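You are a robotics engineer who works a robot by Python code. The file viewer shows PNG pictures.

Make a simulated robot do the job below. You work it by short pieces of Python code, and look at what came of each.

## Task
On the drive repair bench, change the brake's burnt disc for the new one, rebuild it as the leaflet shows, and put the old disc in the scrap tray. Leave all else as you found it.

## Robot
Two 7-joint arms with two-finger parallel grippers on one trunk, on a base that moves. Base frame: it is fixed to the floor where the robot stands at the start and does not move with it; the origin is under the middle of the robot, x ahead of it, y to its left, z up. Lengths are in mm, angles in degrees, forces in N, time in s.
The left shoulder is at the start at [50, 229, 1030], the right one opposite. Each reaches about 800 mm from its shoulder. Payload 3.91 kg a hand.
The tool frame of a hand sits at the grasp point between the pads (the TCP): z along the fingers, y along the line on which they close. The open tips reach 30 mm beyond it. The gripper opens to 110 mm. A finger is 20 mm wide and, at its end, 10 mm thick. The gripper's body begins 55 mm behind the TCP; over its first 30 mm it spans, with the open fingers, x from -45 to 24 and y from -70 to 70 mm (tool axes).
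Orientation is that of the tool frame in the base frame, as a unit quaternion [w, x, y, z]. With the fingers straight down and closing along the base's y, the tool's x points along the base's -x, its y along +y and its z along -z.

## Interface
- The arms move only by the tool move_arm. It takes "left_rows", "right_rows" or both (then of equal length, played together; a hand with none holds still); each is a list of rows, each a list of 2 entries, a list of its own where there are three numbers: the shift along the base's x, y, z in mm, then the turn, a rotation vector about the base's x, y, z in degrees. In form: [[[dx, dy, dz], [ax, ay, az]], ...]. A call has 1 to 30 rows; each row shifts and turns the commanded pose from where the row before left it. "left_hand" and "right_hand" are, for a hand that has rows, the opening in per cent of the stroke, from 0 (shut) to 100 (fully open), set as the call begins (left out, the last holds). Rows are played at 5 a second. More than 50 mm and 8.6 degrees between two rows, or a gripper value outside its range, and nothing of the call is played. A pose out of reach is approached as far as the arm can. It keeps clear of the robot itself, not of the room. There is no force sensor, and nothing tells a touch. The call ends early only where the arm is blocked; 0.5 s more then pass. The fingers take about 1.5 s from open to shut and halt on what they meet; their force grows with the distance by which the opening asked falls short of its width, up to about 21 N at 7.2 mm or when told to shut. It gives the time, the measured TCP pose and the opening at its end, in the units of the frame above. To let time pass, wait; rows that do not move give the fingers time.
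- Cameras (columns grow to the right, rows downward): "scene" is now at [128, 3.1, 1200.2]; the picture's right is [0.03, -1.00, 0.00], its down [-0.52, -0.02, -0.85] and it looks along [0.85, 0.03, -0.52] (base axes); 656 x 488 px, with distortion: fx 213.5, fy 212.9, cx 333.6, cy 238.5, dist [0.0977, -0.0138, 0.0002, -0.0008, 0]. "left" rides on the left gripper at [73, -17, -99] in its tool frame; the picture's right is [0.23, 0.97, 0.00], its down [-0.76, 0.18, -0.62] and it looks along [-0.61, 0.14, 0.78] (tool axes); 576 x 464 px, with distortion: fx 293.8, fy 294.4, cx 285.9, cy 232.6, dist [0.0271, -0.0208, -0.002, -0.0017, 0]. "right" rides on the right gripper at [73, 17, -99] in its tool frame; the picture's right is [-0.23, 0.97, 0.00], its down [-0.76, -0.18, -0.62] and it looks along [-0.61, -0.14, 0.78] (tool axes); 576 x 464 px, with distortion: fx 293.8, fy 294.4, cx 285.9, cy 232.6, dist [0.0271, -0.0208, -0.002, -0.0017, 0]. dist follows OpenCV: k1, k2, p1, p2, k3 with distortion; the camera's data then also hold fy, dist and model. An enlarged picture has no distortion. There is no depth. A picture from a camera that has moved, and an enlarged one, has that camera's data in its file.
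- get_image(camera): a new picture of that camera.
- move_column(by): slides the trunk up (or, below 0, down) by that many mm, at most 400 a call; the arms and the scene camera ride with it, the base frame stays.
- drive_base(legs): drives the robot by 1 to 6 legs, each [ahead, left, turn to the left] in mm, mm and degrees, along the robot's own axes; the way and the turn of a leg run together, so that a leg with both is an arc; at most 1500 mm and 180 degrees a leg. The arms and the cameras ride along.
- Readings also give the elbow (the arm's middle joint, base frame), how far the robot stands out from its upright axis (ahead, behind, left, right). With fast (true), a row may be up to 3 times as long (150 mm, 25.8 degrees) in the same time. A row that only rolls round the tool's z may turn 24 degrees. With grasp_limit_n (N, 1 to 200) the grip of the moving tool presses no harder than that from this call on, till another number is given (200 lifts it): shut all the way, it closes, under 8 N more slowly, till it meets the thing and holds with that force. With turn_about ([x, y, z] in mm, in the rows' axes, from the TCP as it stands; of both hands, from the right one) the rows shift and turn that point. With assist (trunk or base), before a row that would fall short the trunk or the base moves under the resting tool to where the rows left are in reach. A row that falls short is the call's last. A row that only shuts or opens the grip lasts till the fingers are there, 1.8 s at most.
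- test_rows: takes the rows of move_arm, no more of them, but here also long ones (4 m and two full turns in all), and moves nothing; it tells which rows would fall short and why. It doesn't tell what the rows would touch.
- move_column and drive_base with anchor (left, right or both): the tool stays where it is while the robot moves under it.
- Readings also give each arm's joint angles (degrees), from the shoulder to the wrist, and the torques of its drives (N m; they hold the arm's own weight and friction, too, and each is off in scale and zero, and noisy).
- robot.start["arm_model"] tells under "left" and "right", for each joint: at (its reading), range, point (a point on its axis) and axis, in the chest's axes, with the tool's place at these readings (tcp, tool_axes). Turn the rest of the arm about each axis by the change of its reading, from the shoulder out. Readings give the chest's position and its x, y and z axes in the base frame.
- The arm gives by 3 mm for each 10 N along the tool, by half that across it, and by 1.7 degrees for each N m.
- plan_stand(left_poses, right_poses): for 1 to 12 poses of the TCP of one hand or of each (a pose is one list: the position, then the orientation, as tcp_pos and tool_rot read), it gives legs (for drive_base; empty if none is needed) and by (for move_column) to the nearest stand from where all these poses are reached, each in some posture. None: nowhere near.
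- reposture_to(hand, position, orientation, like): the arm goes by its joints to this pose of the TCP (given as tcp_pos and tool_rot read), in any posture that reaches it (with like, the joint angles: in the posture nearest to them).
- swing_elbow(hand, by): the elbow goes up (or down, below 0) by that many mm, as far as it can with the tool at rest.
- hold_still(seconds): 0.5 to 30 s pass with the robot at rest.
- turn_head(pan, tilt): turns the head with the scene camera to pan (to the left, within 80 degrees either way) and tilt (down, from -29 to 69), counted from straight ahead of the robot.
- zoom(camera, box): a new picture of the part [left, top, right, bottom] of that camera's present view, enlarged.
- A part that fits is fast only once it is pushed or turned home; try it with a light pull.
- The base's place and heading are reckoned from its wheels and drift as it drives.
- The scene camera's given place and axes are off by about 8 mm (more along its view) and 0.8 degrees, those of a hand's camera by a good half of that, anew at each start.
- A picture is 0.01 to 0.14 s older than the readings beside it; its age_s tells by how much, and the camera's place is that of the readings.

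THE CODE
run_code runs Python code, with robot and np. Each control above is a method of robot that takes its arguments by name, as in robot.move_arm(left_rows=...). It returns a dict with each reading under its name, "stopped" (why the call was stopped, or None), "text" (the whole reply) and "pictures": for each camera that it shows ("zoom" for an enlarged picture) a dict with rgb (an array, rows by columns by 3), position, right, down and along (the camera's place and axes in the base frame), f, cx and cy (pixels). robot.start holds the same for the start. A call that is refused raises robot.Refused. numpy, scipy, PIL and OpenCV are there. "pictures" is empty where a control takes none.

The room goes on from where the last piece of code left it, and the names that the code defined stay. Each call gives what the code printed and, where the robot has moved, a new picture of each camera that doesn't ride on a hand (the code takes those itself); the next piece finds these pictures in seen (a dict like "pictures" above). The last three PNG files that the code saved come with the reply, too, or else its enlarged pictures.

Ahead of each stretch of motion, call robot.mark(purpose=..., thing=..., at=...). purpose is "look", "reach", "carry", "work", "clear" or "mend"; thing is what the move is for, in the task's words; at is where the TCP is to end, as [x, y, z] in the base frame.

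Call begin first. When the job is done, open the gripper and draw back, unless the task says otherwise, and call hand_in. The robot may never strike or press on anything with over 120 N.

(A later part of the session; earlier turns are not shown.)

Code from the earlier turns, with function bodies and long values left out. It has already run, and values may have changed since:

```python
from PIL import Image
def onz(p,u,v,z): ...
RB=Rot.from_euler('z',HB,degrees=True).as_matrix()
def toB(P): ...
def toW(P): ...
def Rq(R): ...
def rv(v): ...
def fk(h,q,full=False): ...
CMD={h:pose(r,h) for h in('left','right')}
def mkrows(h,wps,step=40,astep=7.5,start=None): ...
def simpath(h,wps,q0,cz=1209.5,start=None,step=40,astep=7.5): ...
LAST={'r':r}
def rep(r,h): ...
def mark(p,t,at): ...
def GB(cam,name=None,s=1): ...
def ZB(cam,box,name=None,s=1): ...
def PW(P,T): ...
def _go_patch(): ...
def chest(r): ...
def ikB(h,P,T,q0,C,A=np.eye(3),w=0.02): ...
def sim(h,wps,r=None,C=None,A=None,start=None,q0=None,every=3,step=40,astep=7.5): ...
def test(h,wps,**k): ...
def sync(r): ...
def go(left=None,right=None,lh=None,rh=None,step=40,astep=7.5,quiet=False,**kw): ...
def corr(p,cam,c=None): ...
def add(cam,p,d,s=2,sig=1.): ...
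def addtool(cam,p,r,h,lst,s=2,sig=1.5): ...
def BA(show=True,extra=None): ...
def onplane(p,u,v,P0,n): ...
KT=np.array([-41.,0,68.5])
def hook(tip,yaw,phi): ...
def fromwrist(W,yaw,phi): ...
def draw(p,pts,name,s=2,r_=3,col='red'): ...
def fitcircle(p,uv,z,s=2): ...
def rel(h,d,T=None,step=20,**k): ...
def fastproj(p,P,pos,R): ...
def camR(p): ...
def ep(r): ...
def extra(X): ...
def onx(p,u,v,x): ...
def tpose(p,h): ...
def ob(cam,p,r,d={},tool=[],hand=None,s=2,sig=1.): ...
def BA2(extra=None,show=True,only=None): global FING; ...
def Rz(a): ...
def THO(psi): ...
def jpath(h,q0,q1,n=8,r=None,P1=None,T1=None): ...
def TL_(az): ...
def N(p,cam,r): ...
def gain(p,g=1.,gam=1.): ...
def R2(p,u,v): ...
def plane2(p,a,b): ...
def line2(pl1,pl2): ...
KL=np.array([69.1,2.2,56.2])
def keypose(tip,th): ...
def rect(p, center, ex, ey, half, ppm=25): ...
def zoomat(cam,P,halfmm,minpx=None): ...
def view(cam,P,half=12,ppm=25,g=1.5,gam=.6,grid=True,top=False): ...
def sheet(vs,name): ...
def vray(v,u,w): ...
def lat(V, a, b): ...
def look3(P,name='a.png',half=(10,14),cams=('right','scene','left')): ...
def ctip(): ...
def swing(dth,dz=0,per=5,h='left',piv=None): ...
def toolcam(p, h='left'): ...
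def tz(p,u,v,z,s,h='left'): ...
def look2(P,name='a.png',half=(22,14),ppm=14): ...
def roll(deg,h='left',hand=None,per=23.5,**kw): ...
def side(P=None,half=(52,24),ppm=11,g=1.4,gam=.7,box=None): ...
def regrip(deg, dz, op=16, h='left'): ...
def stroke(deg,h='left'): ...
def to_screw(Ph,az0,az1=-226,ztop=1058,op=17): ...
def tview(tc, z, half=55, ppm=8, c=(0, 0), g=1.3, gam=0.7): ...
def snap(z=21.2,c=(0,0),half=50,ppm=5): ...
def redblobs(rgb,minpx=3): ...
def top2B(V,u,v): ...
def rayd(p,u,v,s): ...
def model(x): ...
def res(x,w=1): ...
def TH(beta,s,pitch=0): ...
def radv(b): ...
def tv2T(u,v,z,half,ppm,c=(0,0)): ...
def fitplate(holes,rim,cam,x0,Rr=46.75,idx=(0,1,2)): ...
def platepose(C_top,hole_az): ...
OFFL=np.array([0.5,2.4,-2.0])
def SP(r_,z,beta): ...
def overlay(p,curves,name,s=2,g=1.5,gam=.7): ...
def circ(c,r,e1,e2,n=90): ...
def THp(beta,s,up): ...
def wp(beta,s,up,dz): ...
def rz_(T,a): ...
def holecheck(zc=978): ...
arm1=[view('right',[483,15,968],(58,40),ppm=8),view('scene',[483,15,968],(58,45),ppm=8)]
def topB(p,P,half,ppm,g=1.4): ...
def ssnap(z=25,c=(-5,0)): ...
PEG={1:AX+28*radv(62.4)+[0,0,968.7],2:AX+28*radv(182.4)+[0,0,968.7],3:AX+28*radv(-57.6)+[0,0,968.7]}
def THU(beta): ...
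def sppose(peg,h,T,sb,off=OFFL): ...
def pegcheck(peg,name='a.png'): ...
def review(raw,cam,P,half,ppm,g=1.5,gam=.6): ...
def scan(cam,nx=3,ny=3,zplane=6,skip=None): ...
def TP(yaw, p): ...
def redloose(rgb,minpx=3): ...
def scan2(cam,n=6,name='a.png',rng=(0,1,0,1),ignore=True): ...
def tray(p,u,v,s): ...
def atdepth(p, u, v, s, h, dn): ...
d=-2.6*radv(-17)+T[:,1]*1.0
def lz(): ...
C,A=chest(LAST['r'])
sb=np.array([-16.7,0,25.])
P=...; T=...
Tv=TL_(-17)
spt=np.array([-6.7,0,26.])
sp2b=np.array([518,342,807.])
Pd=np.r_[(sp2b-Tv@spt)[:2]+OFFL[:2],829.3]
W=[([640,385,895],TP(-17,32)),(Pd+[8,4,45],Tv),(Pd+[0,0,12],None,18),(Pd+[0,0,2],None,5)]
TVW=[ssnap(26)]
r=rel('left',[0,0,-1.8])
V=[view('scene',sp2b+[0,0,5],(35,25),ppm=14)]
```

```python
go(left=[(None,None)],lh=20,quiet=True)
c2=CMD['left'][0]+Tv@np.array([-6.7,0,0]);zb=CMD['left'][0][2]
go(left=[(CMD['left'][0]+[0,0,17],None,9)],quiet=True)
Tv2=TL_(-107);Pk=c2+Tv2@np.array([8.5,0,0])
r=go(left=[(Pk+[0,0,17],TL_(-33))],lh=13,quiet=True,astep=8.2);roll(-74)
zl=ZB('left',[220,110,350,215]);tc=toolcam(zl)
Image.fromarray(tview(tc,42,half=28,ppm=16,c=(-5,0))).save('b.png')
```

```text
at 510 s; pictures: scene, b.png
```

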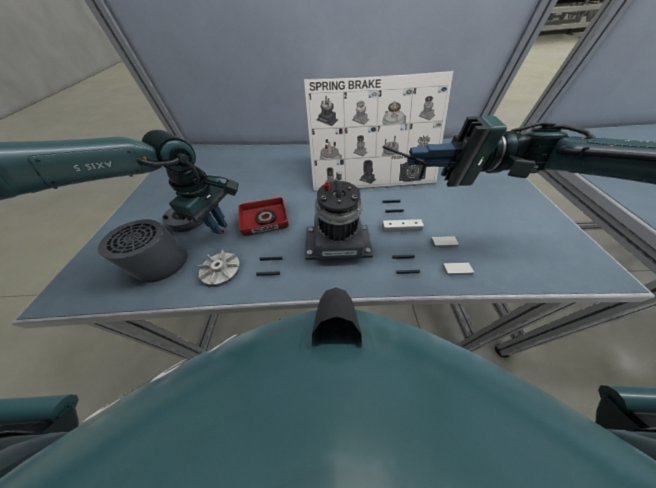

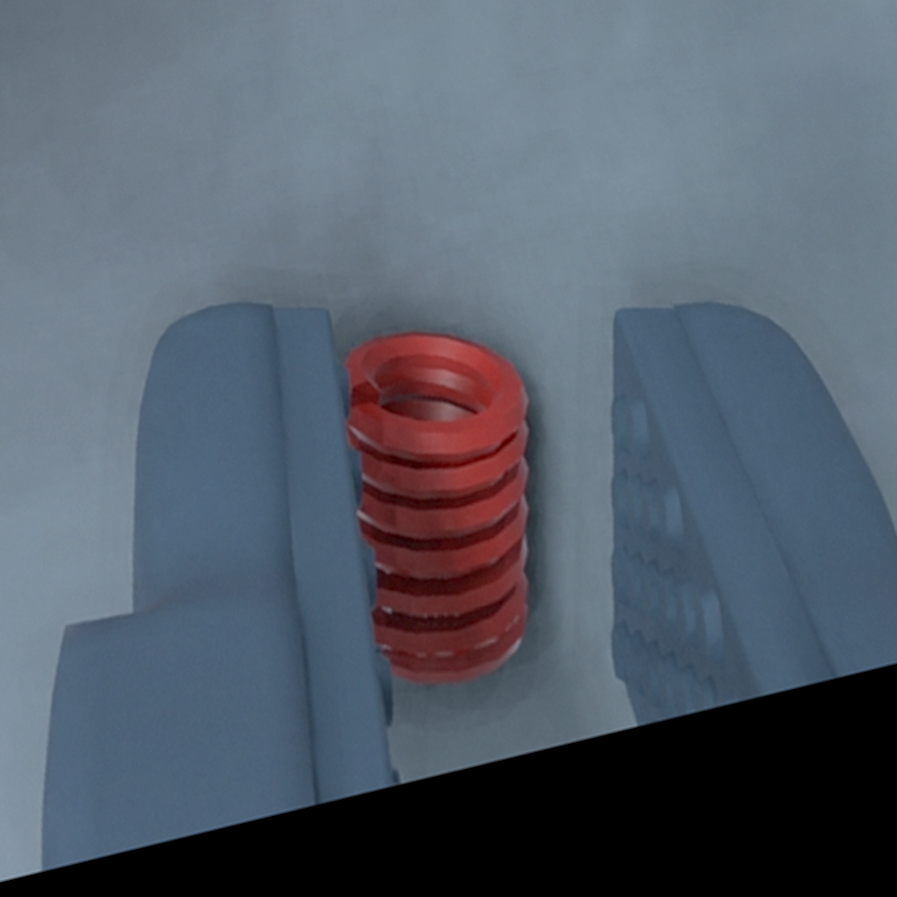

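```python
T=CMD['left'][1];d=T@np.array([1.0,-0.9,0]);P=CMD['left'][0]
r=go(left=[(P+d+[0,0,-5],None,5),(P+d+[0,0,-16.8],None,4)]);print(r['left_joint torques'])
r=go(left=[(None,None)],lh=5);TVW=[ssnap()]
r=go(left=[(CMD['left'][0]+[0,0,10],None,5),(CMD['left'][0]+[0,-6,50],None,20)]);TVW.append(ssnap());sheet(TVW,'b.png')
bS=55;TS=THU(bS);sb=np.array([-17.3,0,25.])
Ph=sppose(3,9.5,TS,sb)
W=[([545,230,975],TP(-118,48)),(Ph+95*radv(bS)+[0,0,26],TS),(Ph+20*radv(bS)+[0,0,12],None,20),(Ph+[0,0,4],None,8),(Ph,None,4)]
test('left',W);sim('left',W);
```

```text
left P [516.6 332.9 832.3] err [ 0.  -2.1  2.6] rot [0.  0.  0.3] gap 14.7 q [  91.   51. -108.   86.  -88.   72.  -72.]
[15.09, 0.67, 4.68, 0.13, 0.08, -0.16, 0.12]
left P [516.6 332.8 832.3] err [ 0.  -2.2  2.6] rot [0.  0.  0.3] gap 11.0 q [  91.   51. -108.   86.  -88.   72.  -72.]
left P [517.6 327.8 882.8] err [ 1.  -1.2  3.1] rot [0.  0.  0.3] gap 11.0 q [  96.   52. -106.   88.  -86.   79.  -71.]
left hand would fall short: row 2 (row 2: joint 6 at its end (1 is at the shoulder); short by 29.0 mm and 9.0 degrees; another posture of the arm reaches the last pose; with assist the robot looks for a place from which the rows are in reach)
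0 [521. 315. 893.] [  95.   51. -103.   85.  -79.   80.  -77.] e 0.0 elb [ 270.  481. 1128.] wr [ 530.  336. 1082.]
3 [533. 272. 934.] [ 91.  46. -95.  71. -60.  87. -89.] e 0.0 elb [ 291.  461. 1120.] wr [ 571.  352. 1103.]
6 [545. 230. 975.] [ 88.  37. -88.  55. -45.  98. -98.] e 0.0 elb [ 319.  425. 1105.] wr [ 611.  355. 1102.]
9 [556. 161. 997.] [ 83.  23. -82.  35. -31. 108. -99.] e 0.0 elb [ 352.  354. 1081.] wr [ 650.  312. 1065.]
12 [ 567.   92. 1020.] [  82.    7.  -96.   14.    0.  115. -101.] e 9.2 elb [ 368.  269. 1070.] wr [ 664.  251. 1022.]
15 [ 535.   46. 1009.] [  82.   12.  -97.   34.   -0.  102. -102.] e 0.0 elb [ 365.  296. 1068.] wr [ 644.  201. 1009.]
18 [ 517.   19. 1000.] [  81.   13.  -97.   44.   -1.   95. -103.] e 0.0 elb [ 363.  306. 1065.] wr [ 626.  175. 1000.]
20 [513.  14. 994.] [  80.   13.  -97.   44.   -1.   93. -103.] e 0.0 elb [ 362.  305. 1062.] wr [622. 169. 994.]
at 514 s; pictures: scene, b.png
```

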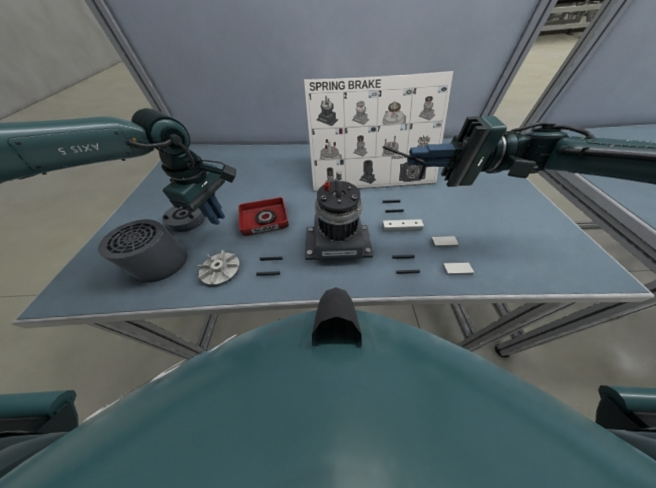

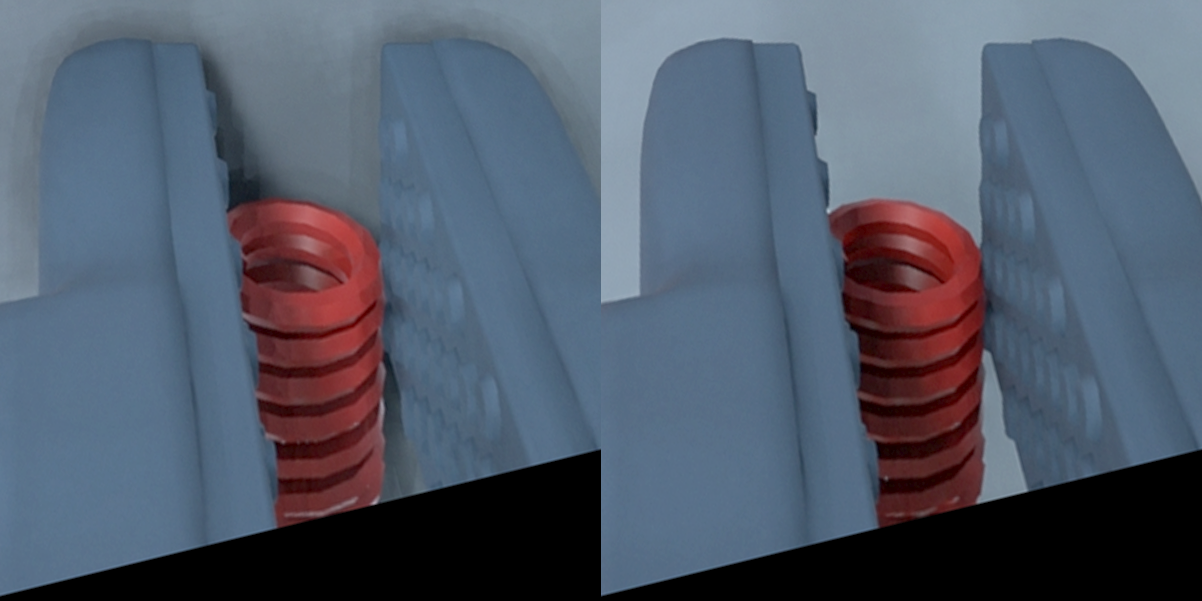

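```python
mark('mend','far spring',sppose(3,0.5,TS,sb))
W=[([520,235,975],TP(-107,48)),([520,115,1022],THU(74)),([526,38,1013],THU(58),24),(Ph+[2,2,5],TS,10),(Ph,None,4)]
test('left',W)
r=go(left=W,astep=7.5)
V=pegcheck(3)
Pc=PEG[3]+[0,8,9];Va=review(arm1[1]['raw'],'scene',Pc,(26,20),18);Vb=view('scene',Pc,(26,20),ppm=18);sheet([Vb],'b.png')
```

```text
every row is in reach
left P [511.4  12.9 996.3] err [-1.4 -0.9  2.8] rot [-0.1 -0.3  0.3] gap 11.0 q [ 74.  13. -79.  45. -17.  94. -96.]
at 518 s; pictures: scene, a.png, b.png
```

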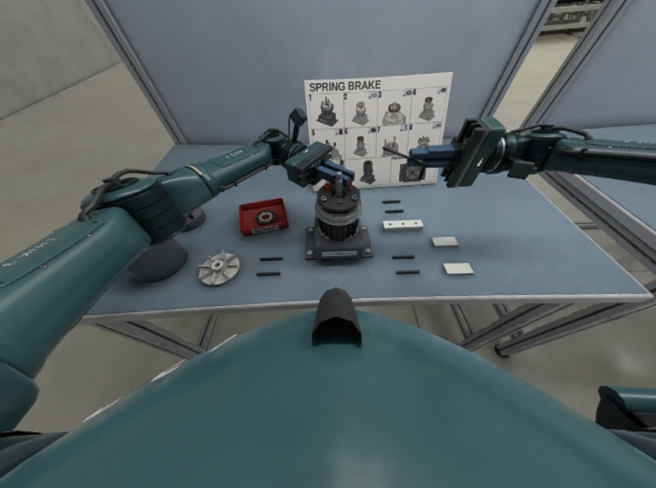

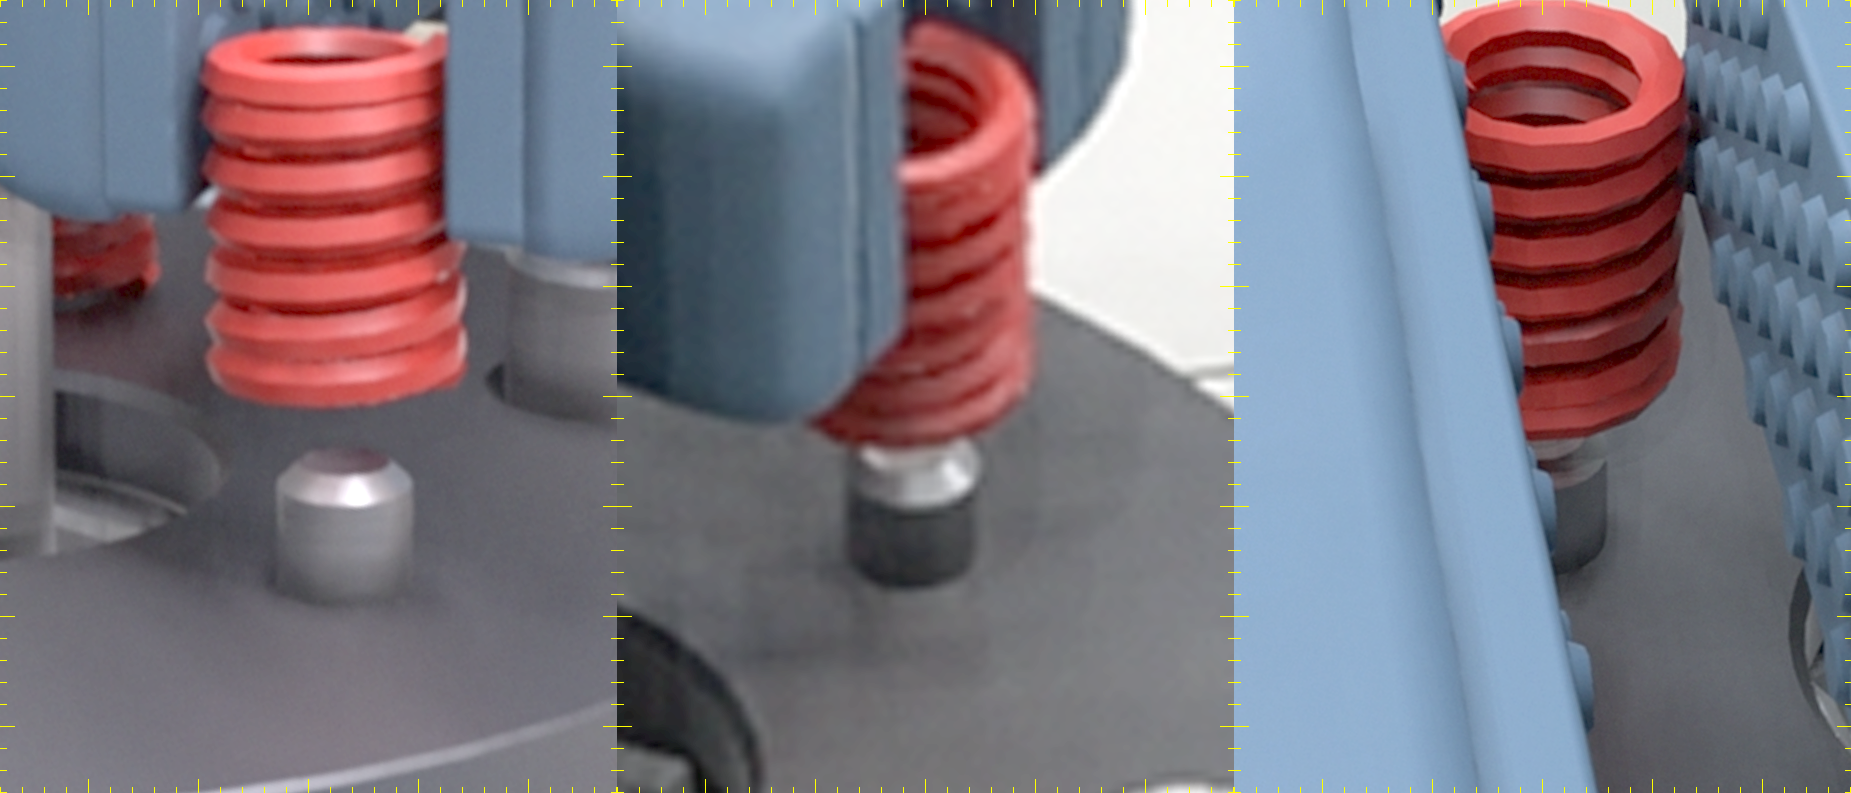

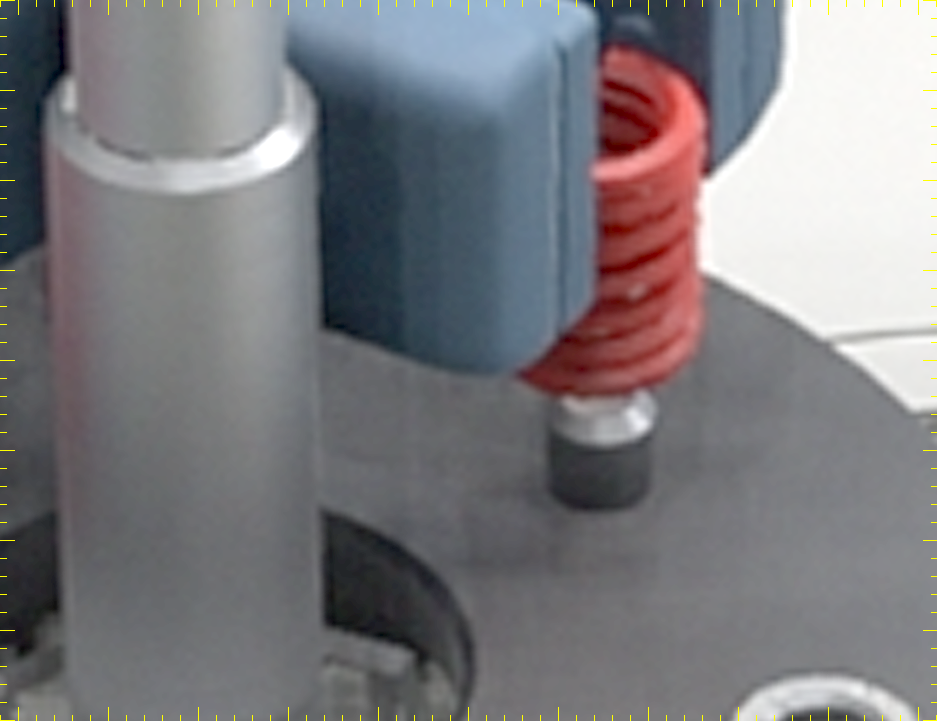

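```python
P=CMD['left'][0]+[0.3,-0.25,0]
r=go(left=[(P+[0,0,-2],None,2),(P+[0,0,-8.7],None,2.3)]);print(r['left_joint torques'])
V=pegcheck(3)
```

```text
left P [512.8  13.5 988.7] err [-0.2 -0.1  3.9] rot [-0.  -0.3  0.2] gap 11.0 q [ 73.  13. -79.  44. -17.  94. -98.]
[18.2, -0.12, 3.88, 1.7, 1.06, 0.21, 0.0]
at 520 s; pictures: scene, a.png
```

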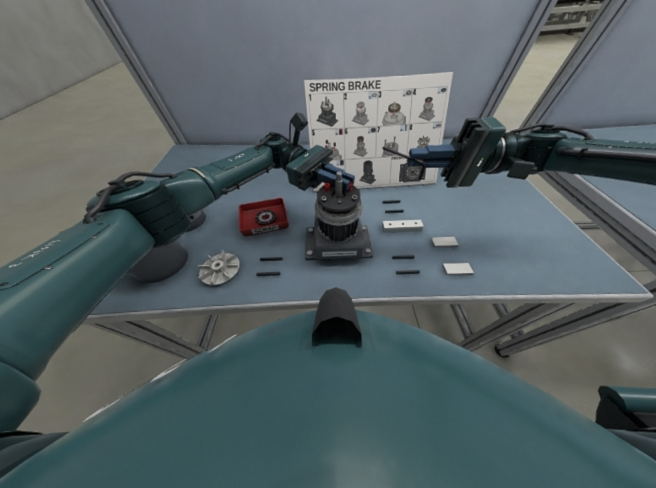

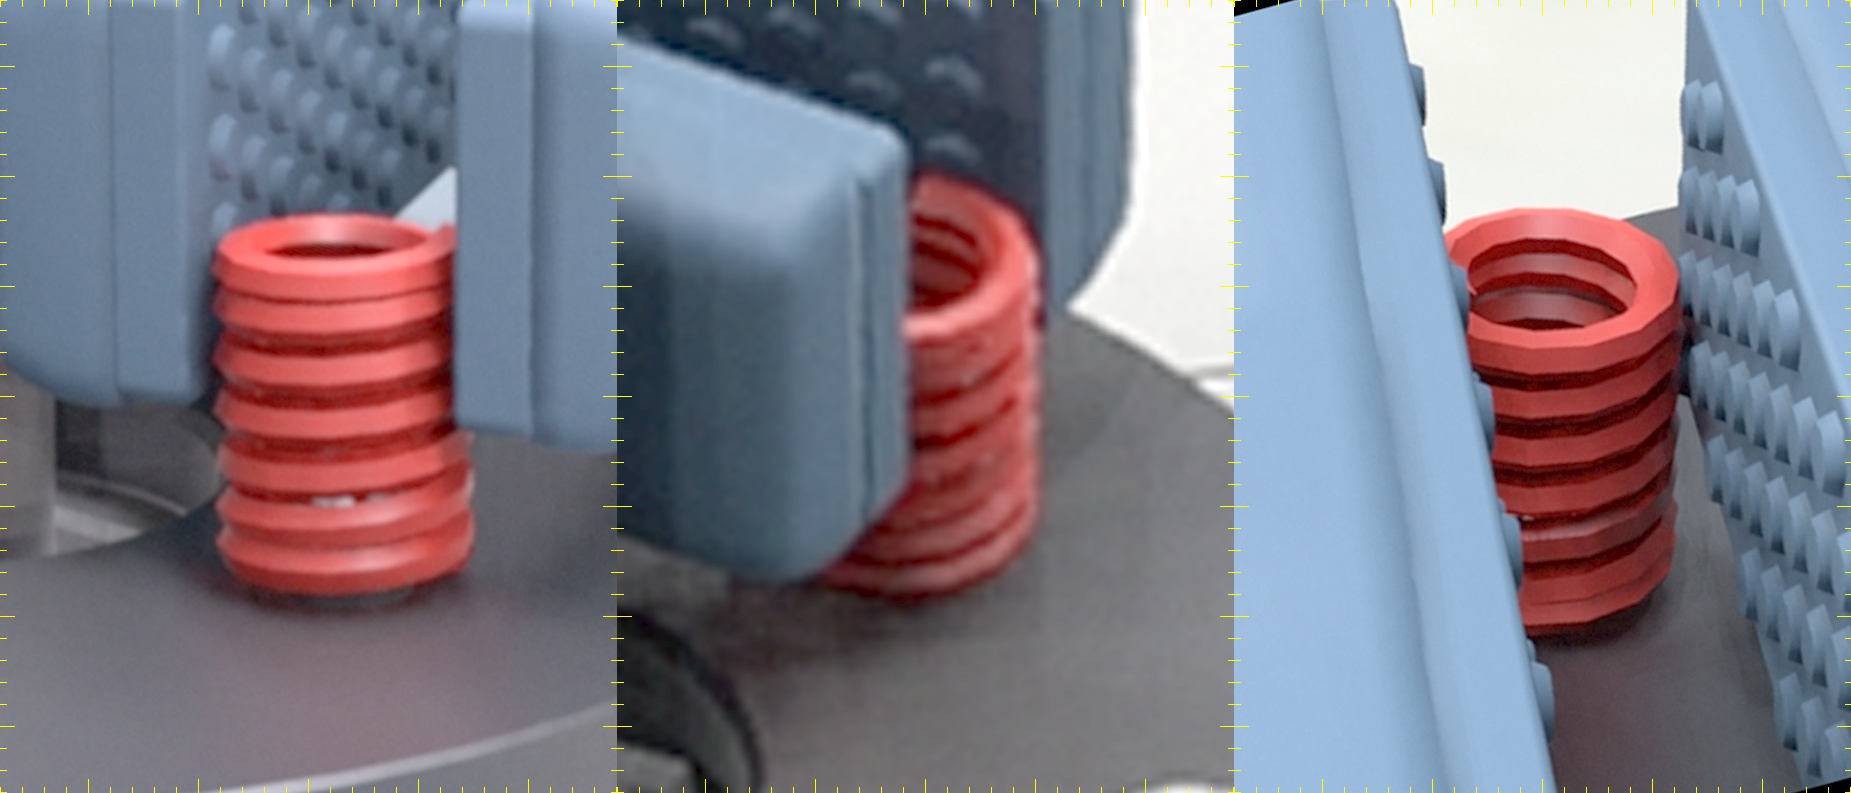

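```python
T=CMD['left'][1];P=CMD['left'][0]
mark('clear','spring',[520,115,1025])
go(left=[(None,None)],lh=13.5,quiet=True)
go(left=[(P+[0,0,12],None,6),([526,38,1016],THU(58),12),([518,115,1025],THU(74),30)],quiet=True)
V=[view('right',[483,15,972],(50,22),ppm=9),view('scene',[483,15,972],(52,36),ppm=9)];sheet(V,'a.png')
for az in (-107,-150,-180):
  for Pq in ([255,430,930],[240,330,900]):
    print(az,Pq);test('left',[([450,260,1010],TP(-107,40)),([330,400,980],TL_(az)),(Pq,None)])
```

```text
-107 [255, 430, 930]
every row is in reach
-107 [240, 330, 900]
left hand would fall short: row 3 (row 3: joint 4 at its end (1 is at the shoulder); short by 41.0 mm and 0.0 degrees; the last pose is in reach with the trunk moved by 100.0 mm; with assist the robot looks for a place from which the rows are in reach)
-150 [255, 430, 930]
every row is in reach
-150 [240, 330, 900]
left hand would fall short: row 3 (row 3: joint 4 at its end (1 is at the shoulder); short by 40.0 mm and 0.0 degrees; the last pose is in reach with the trunk moved by 100.0 mm; with assist the robot looks for a place from which the rows are in reach)
-180 [255, 430, 930]
every row is in reach
-180 [240, 330, 900]
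left hand would fall short: row 3 (row 3: joint 4 at its end (1 is at the shoulder); short by 38.0 mm and 0.0 degrees; the last pose is in reach with the trunk moved by 100.0 mm; with assist the robot looks for a place from which the rows are in reach)
at 522 s; pictures: scene, a.png
```

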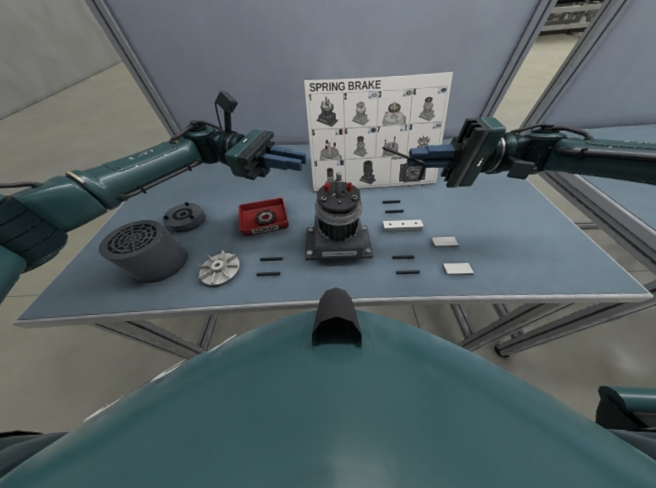

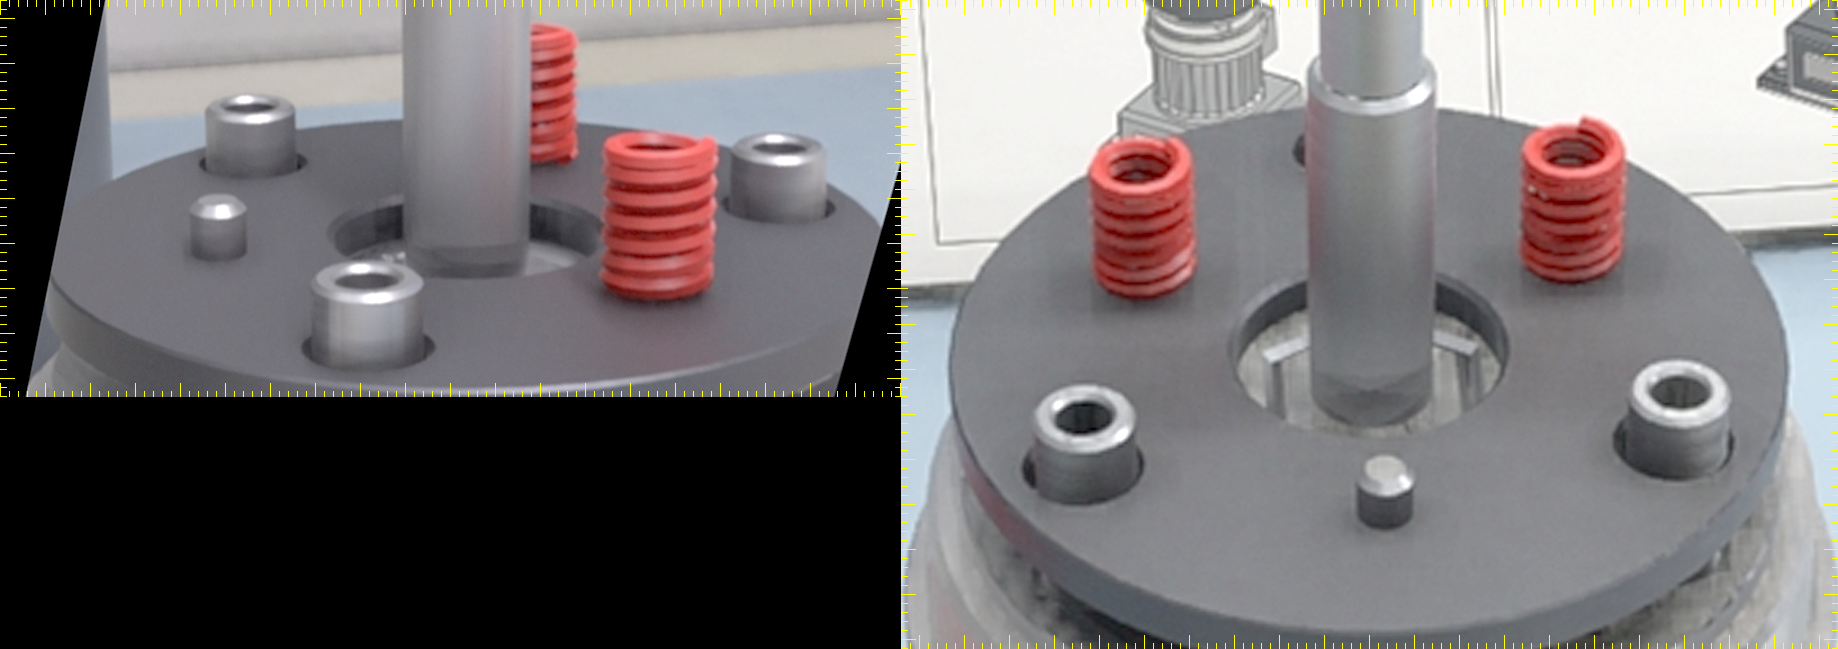

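```python
o=scan2('scene',rng=(0,1,0.5,1));print('--');o=scan2('scene',rng=(0,.3,0,.5),name='c.png');print('--');o=scan2('right',5,name='c.png')
ZB('scene',[0,280,270,480],'a.png',2);ZB('scene',[386,280,656,480],'b.png',2);
```

```text
0 [218, 244, 328, 325] [364. 452.] 29 38 bench [275. 140.] floor [553. 342.]
--
--
0 [115, 278, 230, 371] [426.  79.] 167 106 bench [800.  96.] floor [1978. 1189.]
1 [230, 92, 345, 185] [  3. 122.] 261 122 bench [674. 706.] floor [1455. 3723.]
at 522 s; pictures: c.png, a.png, b.png
```

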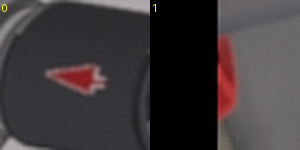

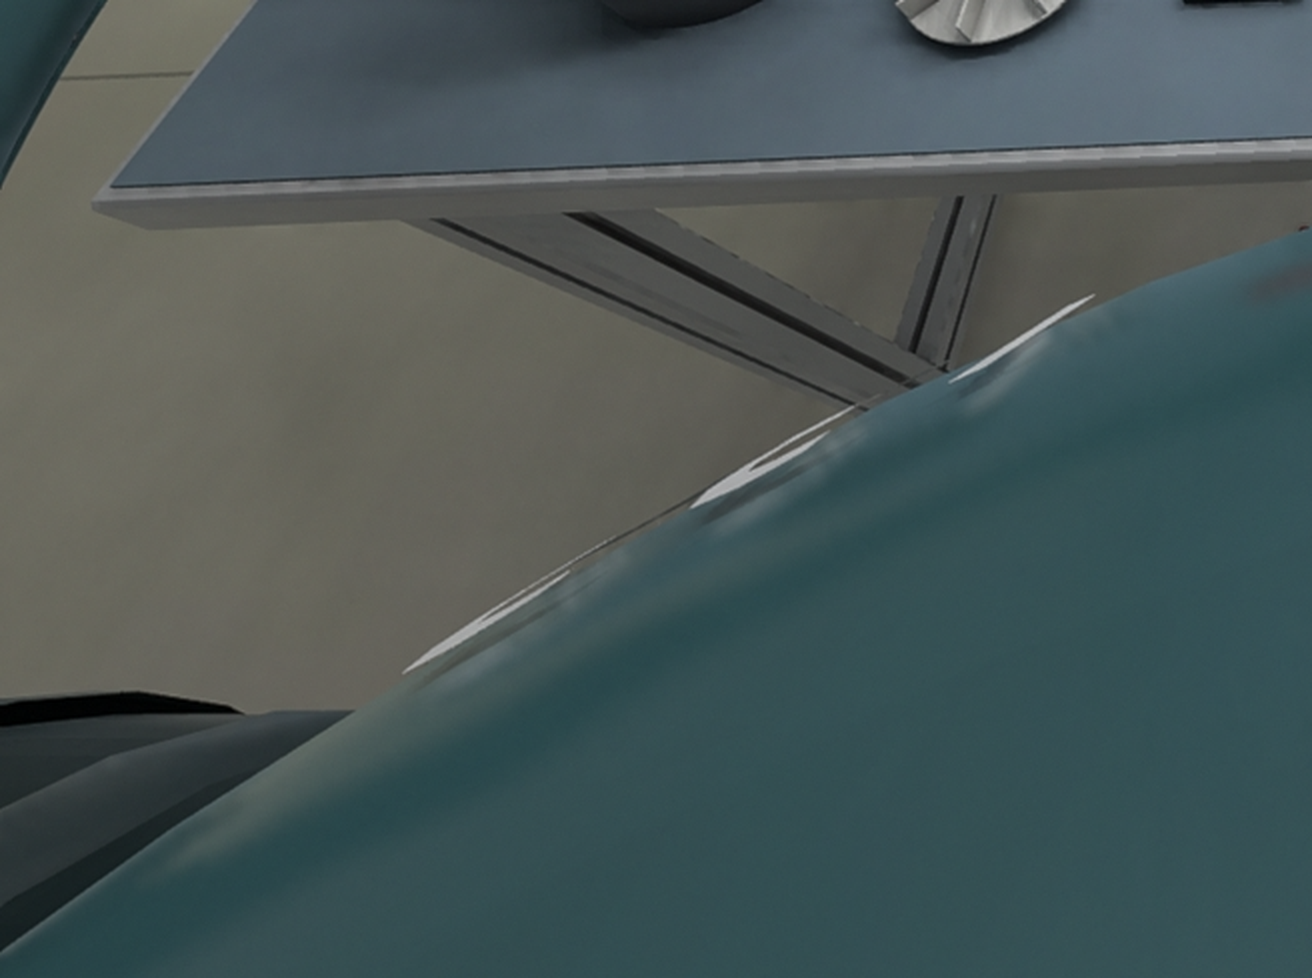

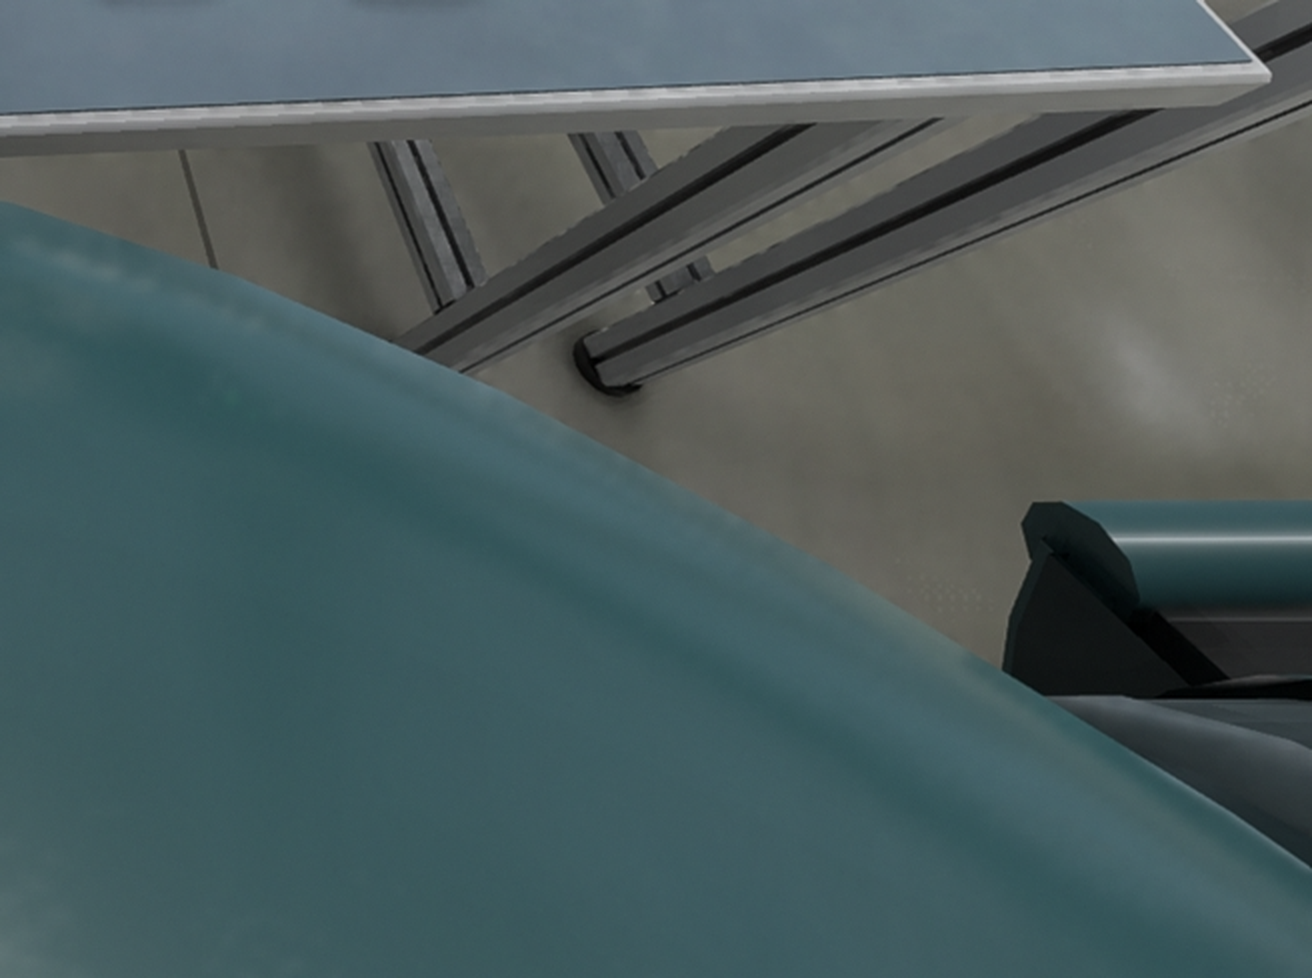

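```python
p=corr(ZB('scene',[259,305,299,335],'a.png',1.5),'scene');print(p['position'])
for c,a,d in redloose(p['rgb']): print(c,a,onz(p,c[0],c[1],6))
pa=corr(ZB('scene',[0,280,270,480]),'scene');pb=corr(ZB('scene',[386,280,656,480]),'scene')
print('right bench foot',onz(pb,600/2,368/2,5))
for z in (0,100,150,200): print(z,'left rail',onz(pa,978/2,197/2,z),onz(pa,925/2,355/2,z),'right rail',onz(pb,400/2,142/2,z),onz(pb,462/2,298/2,z))
print('front edge',onz(pa,95/2,203/2,800),onz(pa,1310/2,150/2,800),onz(pb,1270/2,72/2,800))
print('under edge',[onx(pa,1310/2,180/2,x_) for x_ in(305,310,315)])
```

```text
[ 116.    24.2 1264.1]
[335.8 236.2] 286 [552.6 341.    6. ]
right bench foot [ 405.3 -812.4    5. ]
0 left rail [590.4 717.3   0. ] [424.7 716.    0. ] right rail [ 647.7 -696.6    0. ] [ 475.1 -701.3    0. ]
100 left rail [552.9 662.4 100. ] [400.3 661.3 100. ] right rail [ 605.7 -639.6  100. ] [ 446.7 -644.   100. ]
150 left rail [534.1 635.  150. ] [388.1 633.9 150. ] right rail [ 584.6 -611.1  150. ] [ 432.5 -615.3  150. ]
200 left rail [515.3 607.6 200. ] [375.9 606.5 200. ] right rail [ 563.6 -582.6  200. ] [ 418.3 -586.6  200. ]
front edge [288.9 646.5 800. ] [309.9 143.5 800. ] [ 342.  -635.2  800. ]
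under edge [array([305. , 146.8, 779.2]), array([310. , 150. , 766.4]), array([315. , 153.2, 753.6])]
at 522 s; pictures: a.png
```

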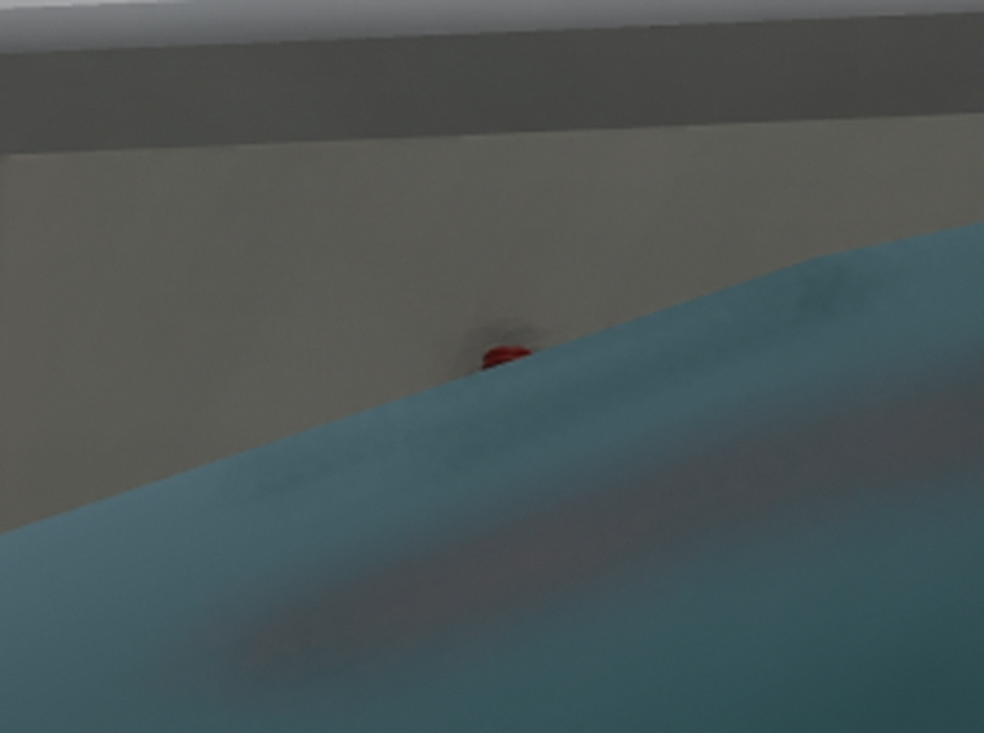

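```python
print(robot.start['text'][:1500])
Cl=np.array([0,0,780.]);sh=np.array([50,229,0])
def reach(az,p,zc=780,cam_top=True,extra=0,h='left'):
    sgn=1 if h=='left' else -1
    lo,hi=100,600;best=None
    T=TP(az,p)
    if not cam_top: T=rz_(T,180)
    for _ in range(8):
        d=(lo+hi)/2;S_=sh*[1,sgn,1]+d*radv(az)+[0,0,5.7];P=S_-T@np.array([-6*(1 if cam_top else -1)*min(p/40,1),0,25.5+extra]);ok=None
        for qi in ([20,10*1,0,20,0,10,0],[20,15,-60,20,-60,30,60],[20,15,-60,20,60,-30,0],[20,15,60,20,60,30,-90]):
            q,e=ikB(h,P,T,qi,np.array([0,0,zc]),np.eye(3),w=0.001)
            if e<0.7: ok=q;break
        if ok is None: hi=d
        else: lo=d;best=ok
    return round(lo),None if best is None else best.round()
for az in (0,45,90):
    for p in (0,15,25,35,45):
        print(az,p,*reach(az,p))
```

```text
time: 0.0
left_tcp_pos: [388.5, 147.4, 1021.5]
left_tool_rot: [0.001, 0.0, 1.0, 0.0]
left_finger_gap: 110.0
left_joint angles: [99.1, 37.5, -66.3, 107.5, -73.0, 115.2, -104.7]
left_joint torques: [14.15, 0.54, 4.48, -1.29, 0.16, -0.05, 0.11]
left_elbow: [302.4, 399.0, 1077.8]
right_tcp_pos: [389.1, -147.4, 1040.9]
right_tool_rot: [-0.001, 0.0, 1.0, 0.0]
right_finger_gap: 110.0
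right_joint angles: [105.8, 37.8, -71.1, 105.0, -69.0, 113.5, -106.3]
right_joint torques: [10.41, -0.01, 4.91, -1.93, 0.19, 0.03, -0.04]
right_elbow: [295.3, -404.2, 1107.0]
trunk travel left (down, up): [-250.0, 253.0]
robot x, y, heading: [-1.6, 0.7, 0.3]
stands out: [434.0, 295.0, 471.0, 471.0]
chest position: [-1.0, 0.4, 1029.0]
chest axes: [[1.0, 0.0, 0.0], [0.0, 1.0, 0.0], [0.0, 0.0, 1.0]]
head pan, tilt: [1.8, 31.5]
0 0 248 [ 24.   4. -89.   7. -99.  24.   9.]
0 15 288 [  21.    4.  -74.    7. -129.    9.   24.]
0 25 289 [ 18.   3. -66.   8. -74.  -5. -40.]
0 35 264 [  12.    3.  -60.    8. -111.  -20.  -10.]
0 45 100 None
45 0 248 [ 16.  20. -74.   7. -72.  22.   9.]
45 15 288 [ 16.  19. -82.   7. -86.   6.  31.]
45 25 289 [ 11.  16. -47.   8. -56.  -7. -34.]
45 35 264 [  7.  13. -51.   8. -75. -22. -10.]
45 45 100 None
90 0 248 [ -3.  27. -51.   7. -43.  21.   6.]
90 15 288 [ -1.  26. -78.   7. -24.   4.  12.]
90 25 289 [ -3.  21. -33.   8. -34.  -8. -22.]
90 35 264 [ -3.  16. -47.   8. -36. -24.  -6.]
90 45 100 None
at 522 s; pictures: none, as the robot has not moved
```

```python
g=GB('left','a.png',1.8);gr=GB('right','b.png',1.8)
print(toB(np.zeros(3)))
```

```text
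[ 733.1 1115.5    0. ]
at 522 s; pictures: a.png, b.png
```

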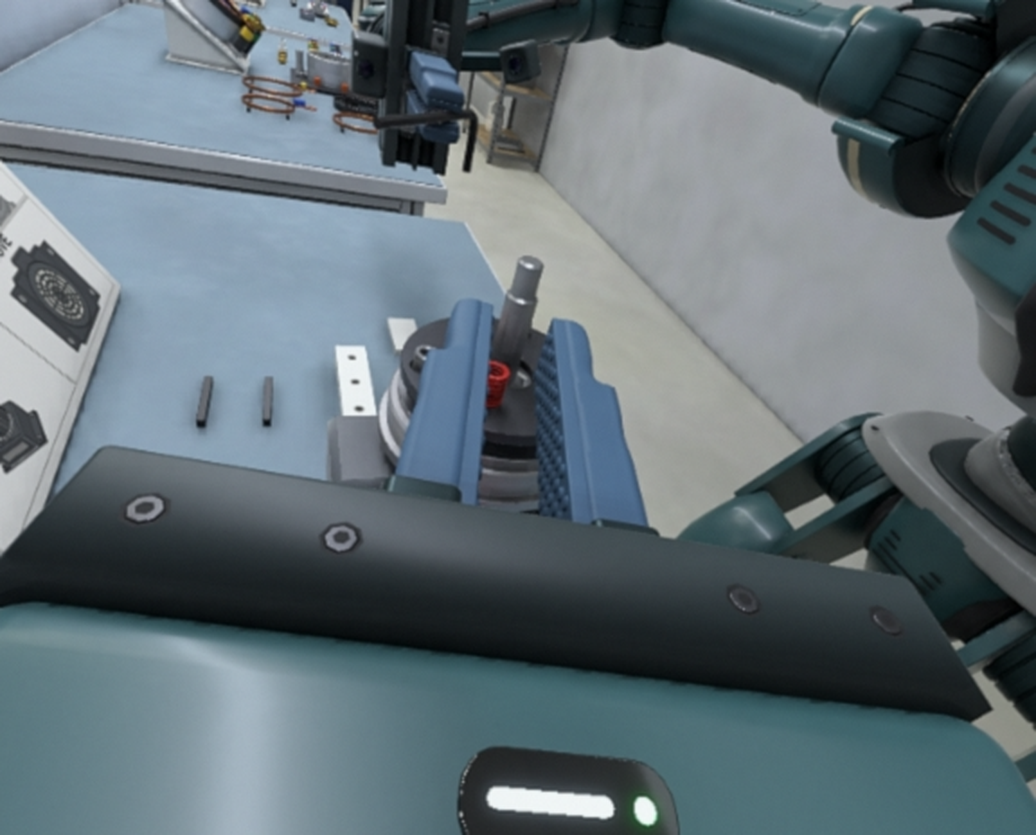

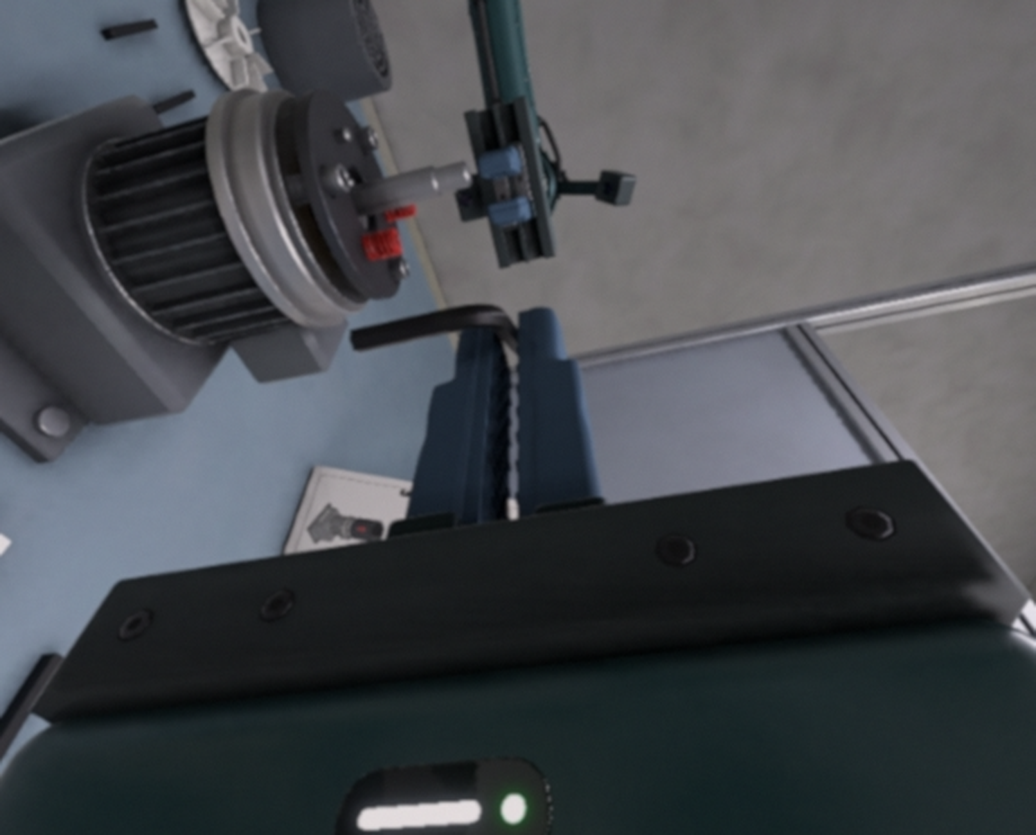

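```python
pc=corr(g,'left');print([onz(pc,u/1.8,v/1.8,0).round() for u,v in [(540,172),(680,318),(800,440)]])
def PWp(P,T): return [float(x) for x in toW(P)]+[float(x) for x in Rq(RB@T)]
print(PWp(*CMD['left']),LAST['r']['left_tcp_pos'],LAST['r']['left_tool_rot'])
for P,T in (([545,340,31],TP(0,20)),([400,340,31],TP(0,0)),([280,340,31],TP(0,0))):
    r=robot.plan_stand(left_poses=[PWp(P,T)]);print(P,r['text'])
```

```text
[array([-1142., -4211.,     0.]), array([-1214., -1902.,     0.]), array([-1254.,  -962.,     0.])]
[1023.3309275932077, 1.1990816478279385, 1025.0, 0.02344425146997662, 0.7067180251507758, -0.023444251469976612, 0.7067180251507758] [1024.1, 2.7, 1027.4] [0.022, 0.709, -0.022, 0.704]
[545, 340, 31] legs: None
by: None
[400, 340, 31] legs: None
by: None
[280, 340, 31] legs: None
by: None
at 522 s; pictures: scene
```

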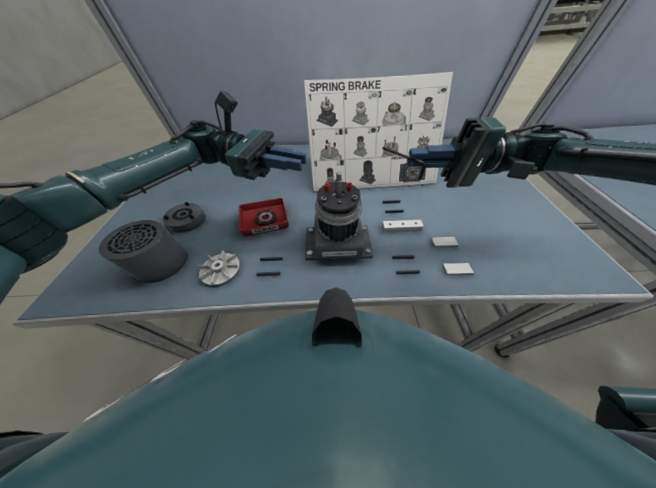

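```python
for z in (31,60,100,150,220,300):
    for T,nm in ((TP(0,0),'v0'),(TP(90,15),'side15'),(TP(45,20),'45/20')):
        r=robot.plan_stand(left_poses=[PWp([50,450,z],T)]);print(z,nm,r['text'].replace('\n','; '))
```

```text
31 v0 legs: None; by: None
31 side15 legs: None; by: None
31 45/20 legs: None; by: None
60 v0 legs: [[-300.0, 525.0, 0.0], [0.0, 0.0, -90.0]]; by: -300.0
60 side15 legs: None; by: None
60 45/20 legs: None; by: None
100 v0 legs: [[-75.0, 75.0, 0.0]]; by: -300.0
100 side15 legs: []; by: -300.0
100 45/20 legs: []; by: -300.0
150 v0 legs: [[-75.0, 75.0, 0.0]]; by: -300.0
150 side15 legs: []; by: -300.0
150 45/20 legs: []; by: -300.0
220 v0 legs: []; by: -300.0
220 side15 legs: []; by: -300.0
220 45/20 legs: []; by: -300.0
300 v0 legs: []; by: -200.0
300 side15 legs: []; by: -200.0
300 45/20 legs: []; by: -200.0
at 522 s; pictures: scene
```

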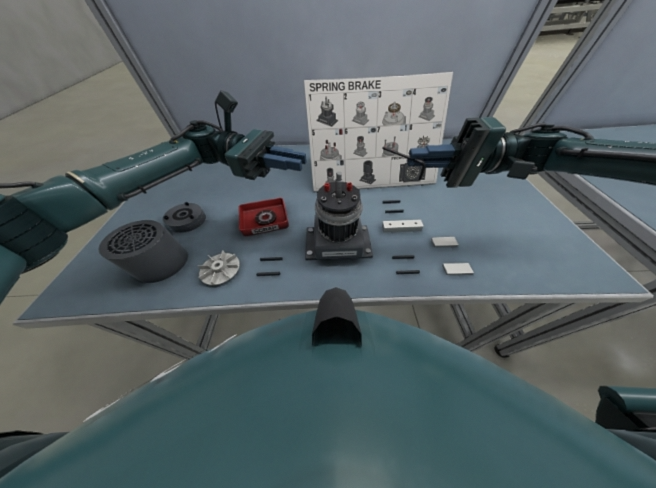

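```python
print(KT,KL)
TR_=THO(110);tipB=np.array([420,-20,1088.]);PR=tipB-TR_@np.array(KT)
bH=64;TLh=TH(bH,1)
PL=tipB-TLh@np.array([-2.5,0,15])+OFFL    # tip 15 mm inside the fingers
PLpre=PL+radv(55)*30
print(PR,PL)
test('right',[(PR,TR_)]);test('left',[([470,100,1080],rz_(THU(70),-45)),(PLpre,TLh),(PL,None)])
sim('right',[(PR,TR_)]);sim('left',[([470,100,1080],rz_(THU(70),-45)),(PLpre,TLh),(PL,None)]);print((TLh.T@rz_(THU(bH),-90)).round(2))
```

```text
[-41.    0.   68.5] [69.1  2.2 56.2]
[ 404.9  -98.4 1088. ] [ 429.3   -5.2 1086. ]
every row is in reach
every row is in reach
0 [ 468. -133. 1056.] [  99.   59. -113.   93.   11.   65.  162.] e 0.0 elb [ 237. -462. 1137.] wr [ 490. -322. 1056.]
2 [ 405.  -98. 1088.] [ 103.   58. -113.  102.    9.   68.  167.] e 0.0 elb [ 239. -459. 1151.] wr [ 470. -277. 1088.]
0 [ 511.  113. 1033.] [ 73.  40. -77.  74. -13.  74. -86.] e 0.0 elb [ 301.  438. 1049.] wr [ 565.  295. 1033.]
3 [ 491.  106. 1056.] [ 77.  43. -81.  80.  -9.  72. -66.] e 0.0 elb [ 297.  449. 1069.] wr [ 550.  287. 1058.]
6 [ 470.  100. 1080.] [ 82.  45. -85.  85.  -5.  70. -46.] e 0.0 elb [ 293.  457. 1088.] wr [ 535.  279. 1080.]
9 [ 460.   65. 1083.] [ 86.  41. -90.  86.  -2.  67. -29.] e 0.0 elb [ 308.  440. 1101.] wr [ 533.  241. 1084.]
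12 [ 450.   31. 1085.] [ 89.  36. -95.  86.   2.  65. -12.] e 0.0 elb [ 324.  419. 1113.] wr [ 531.  203. 1086.]
14 [ 429.   -5. 1086.] [ 90.  33. -96.  90.   4.  59.  -7.] e 0.0 elb [ 332.  404. 1116.] wr [ 513.  166. 1086.]
[[ 1. -0. -0.]
 [ 0.  1.  0.]
 [-0.  0.  1.]]
at 522 s; pictures: scene
```

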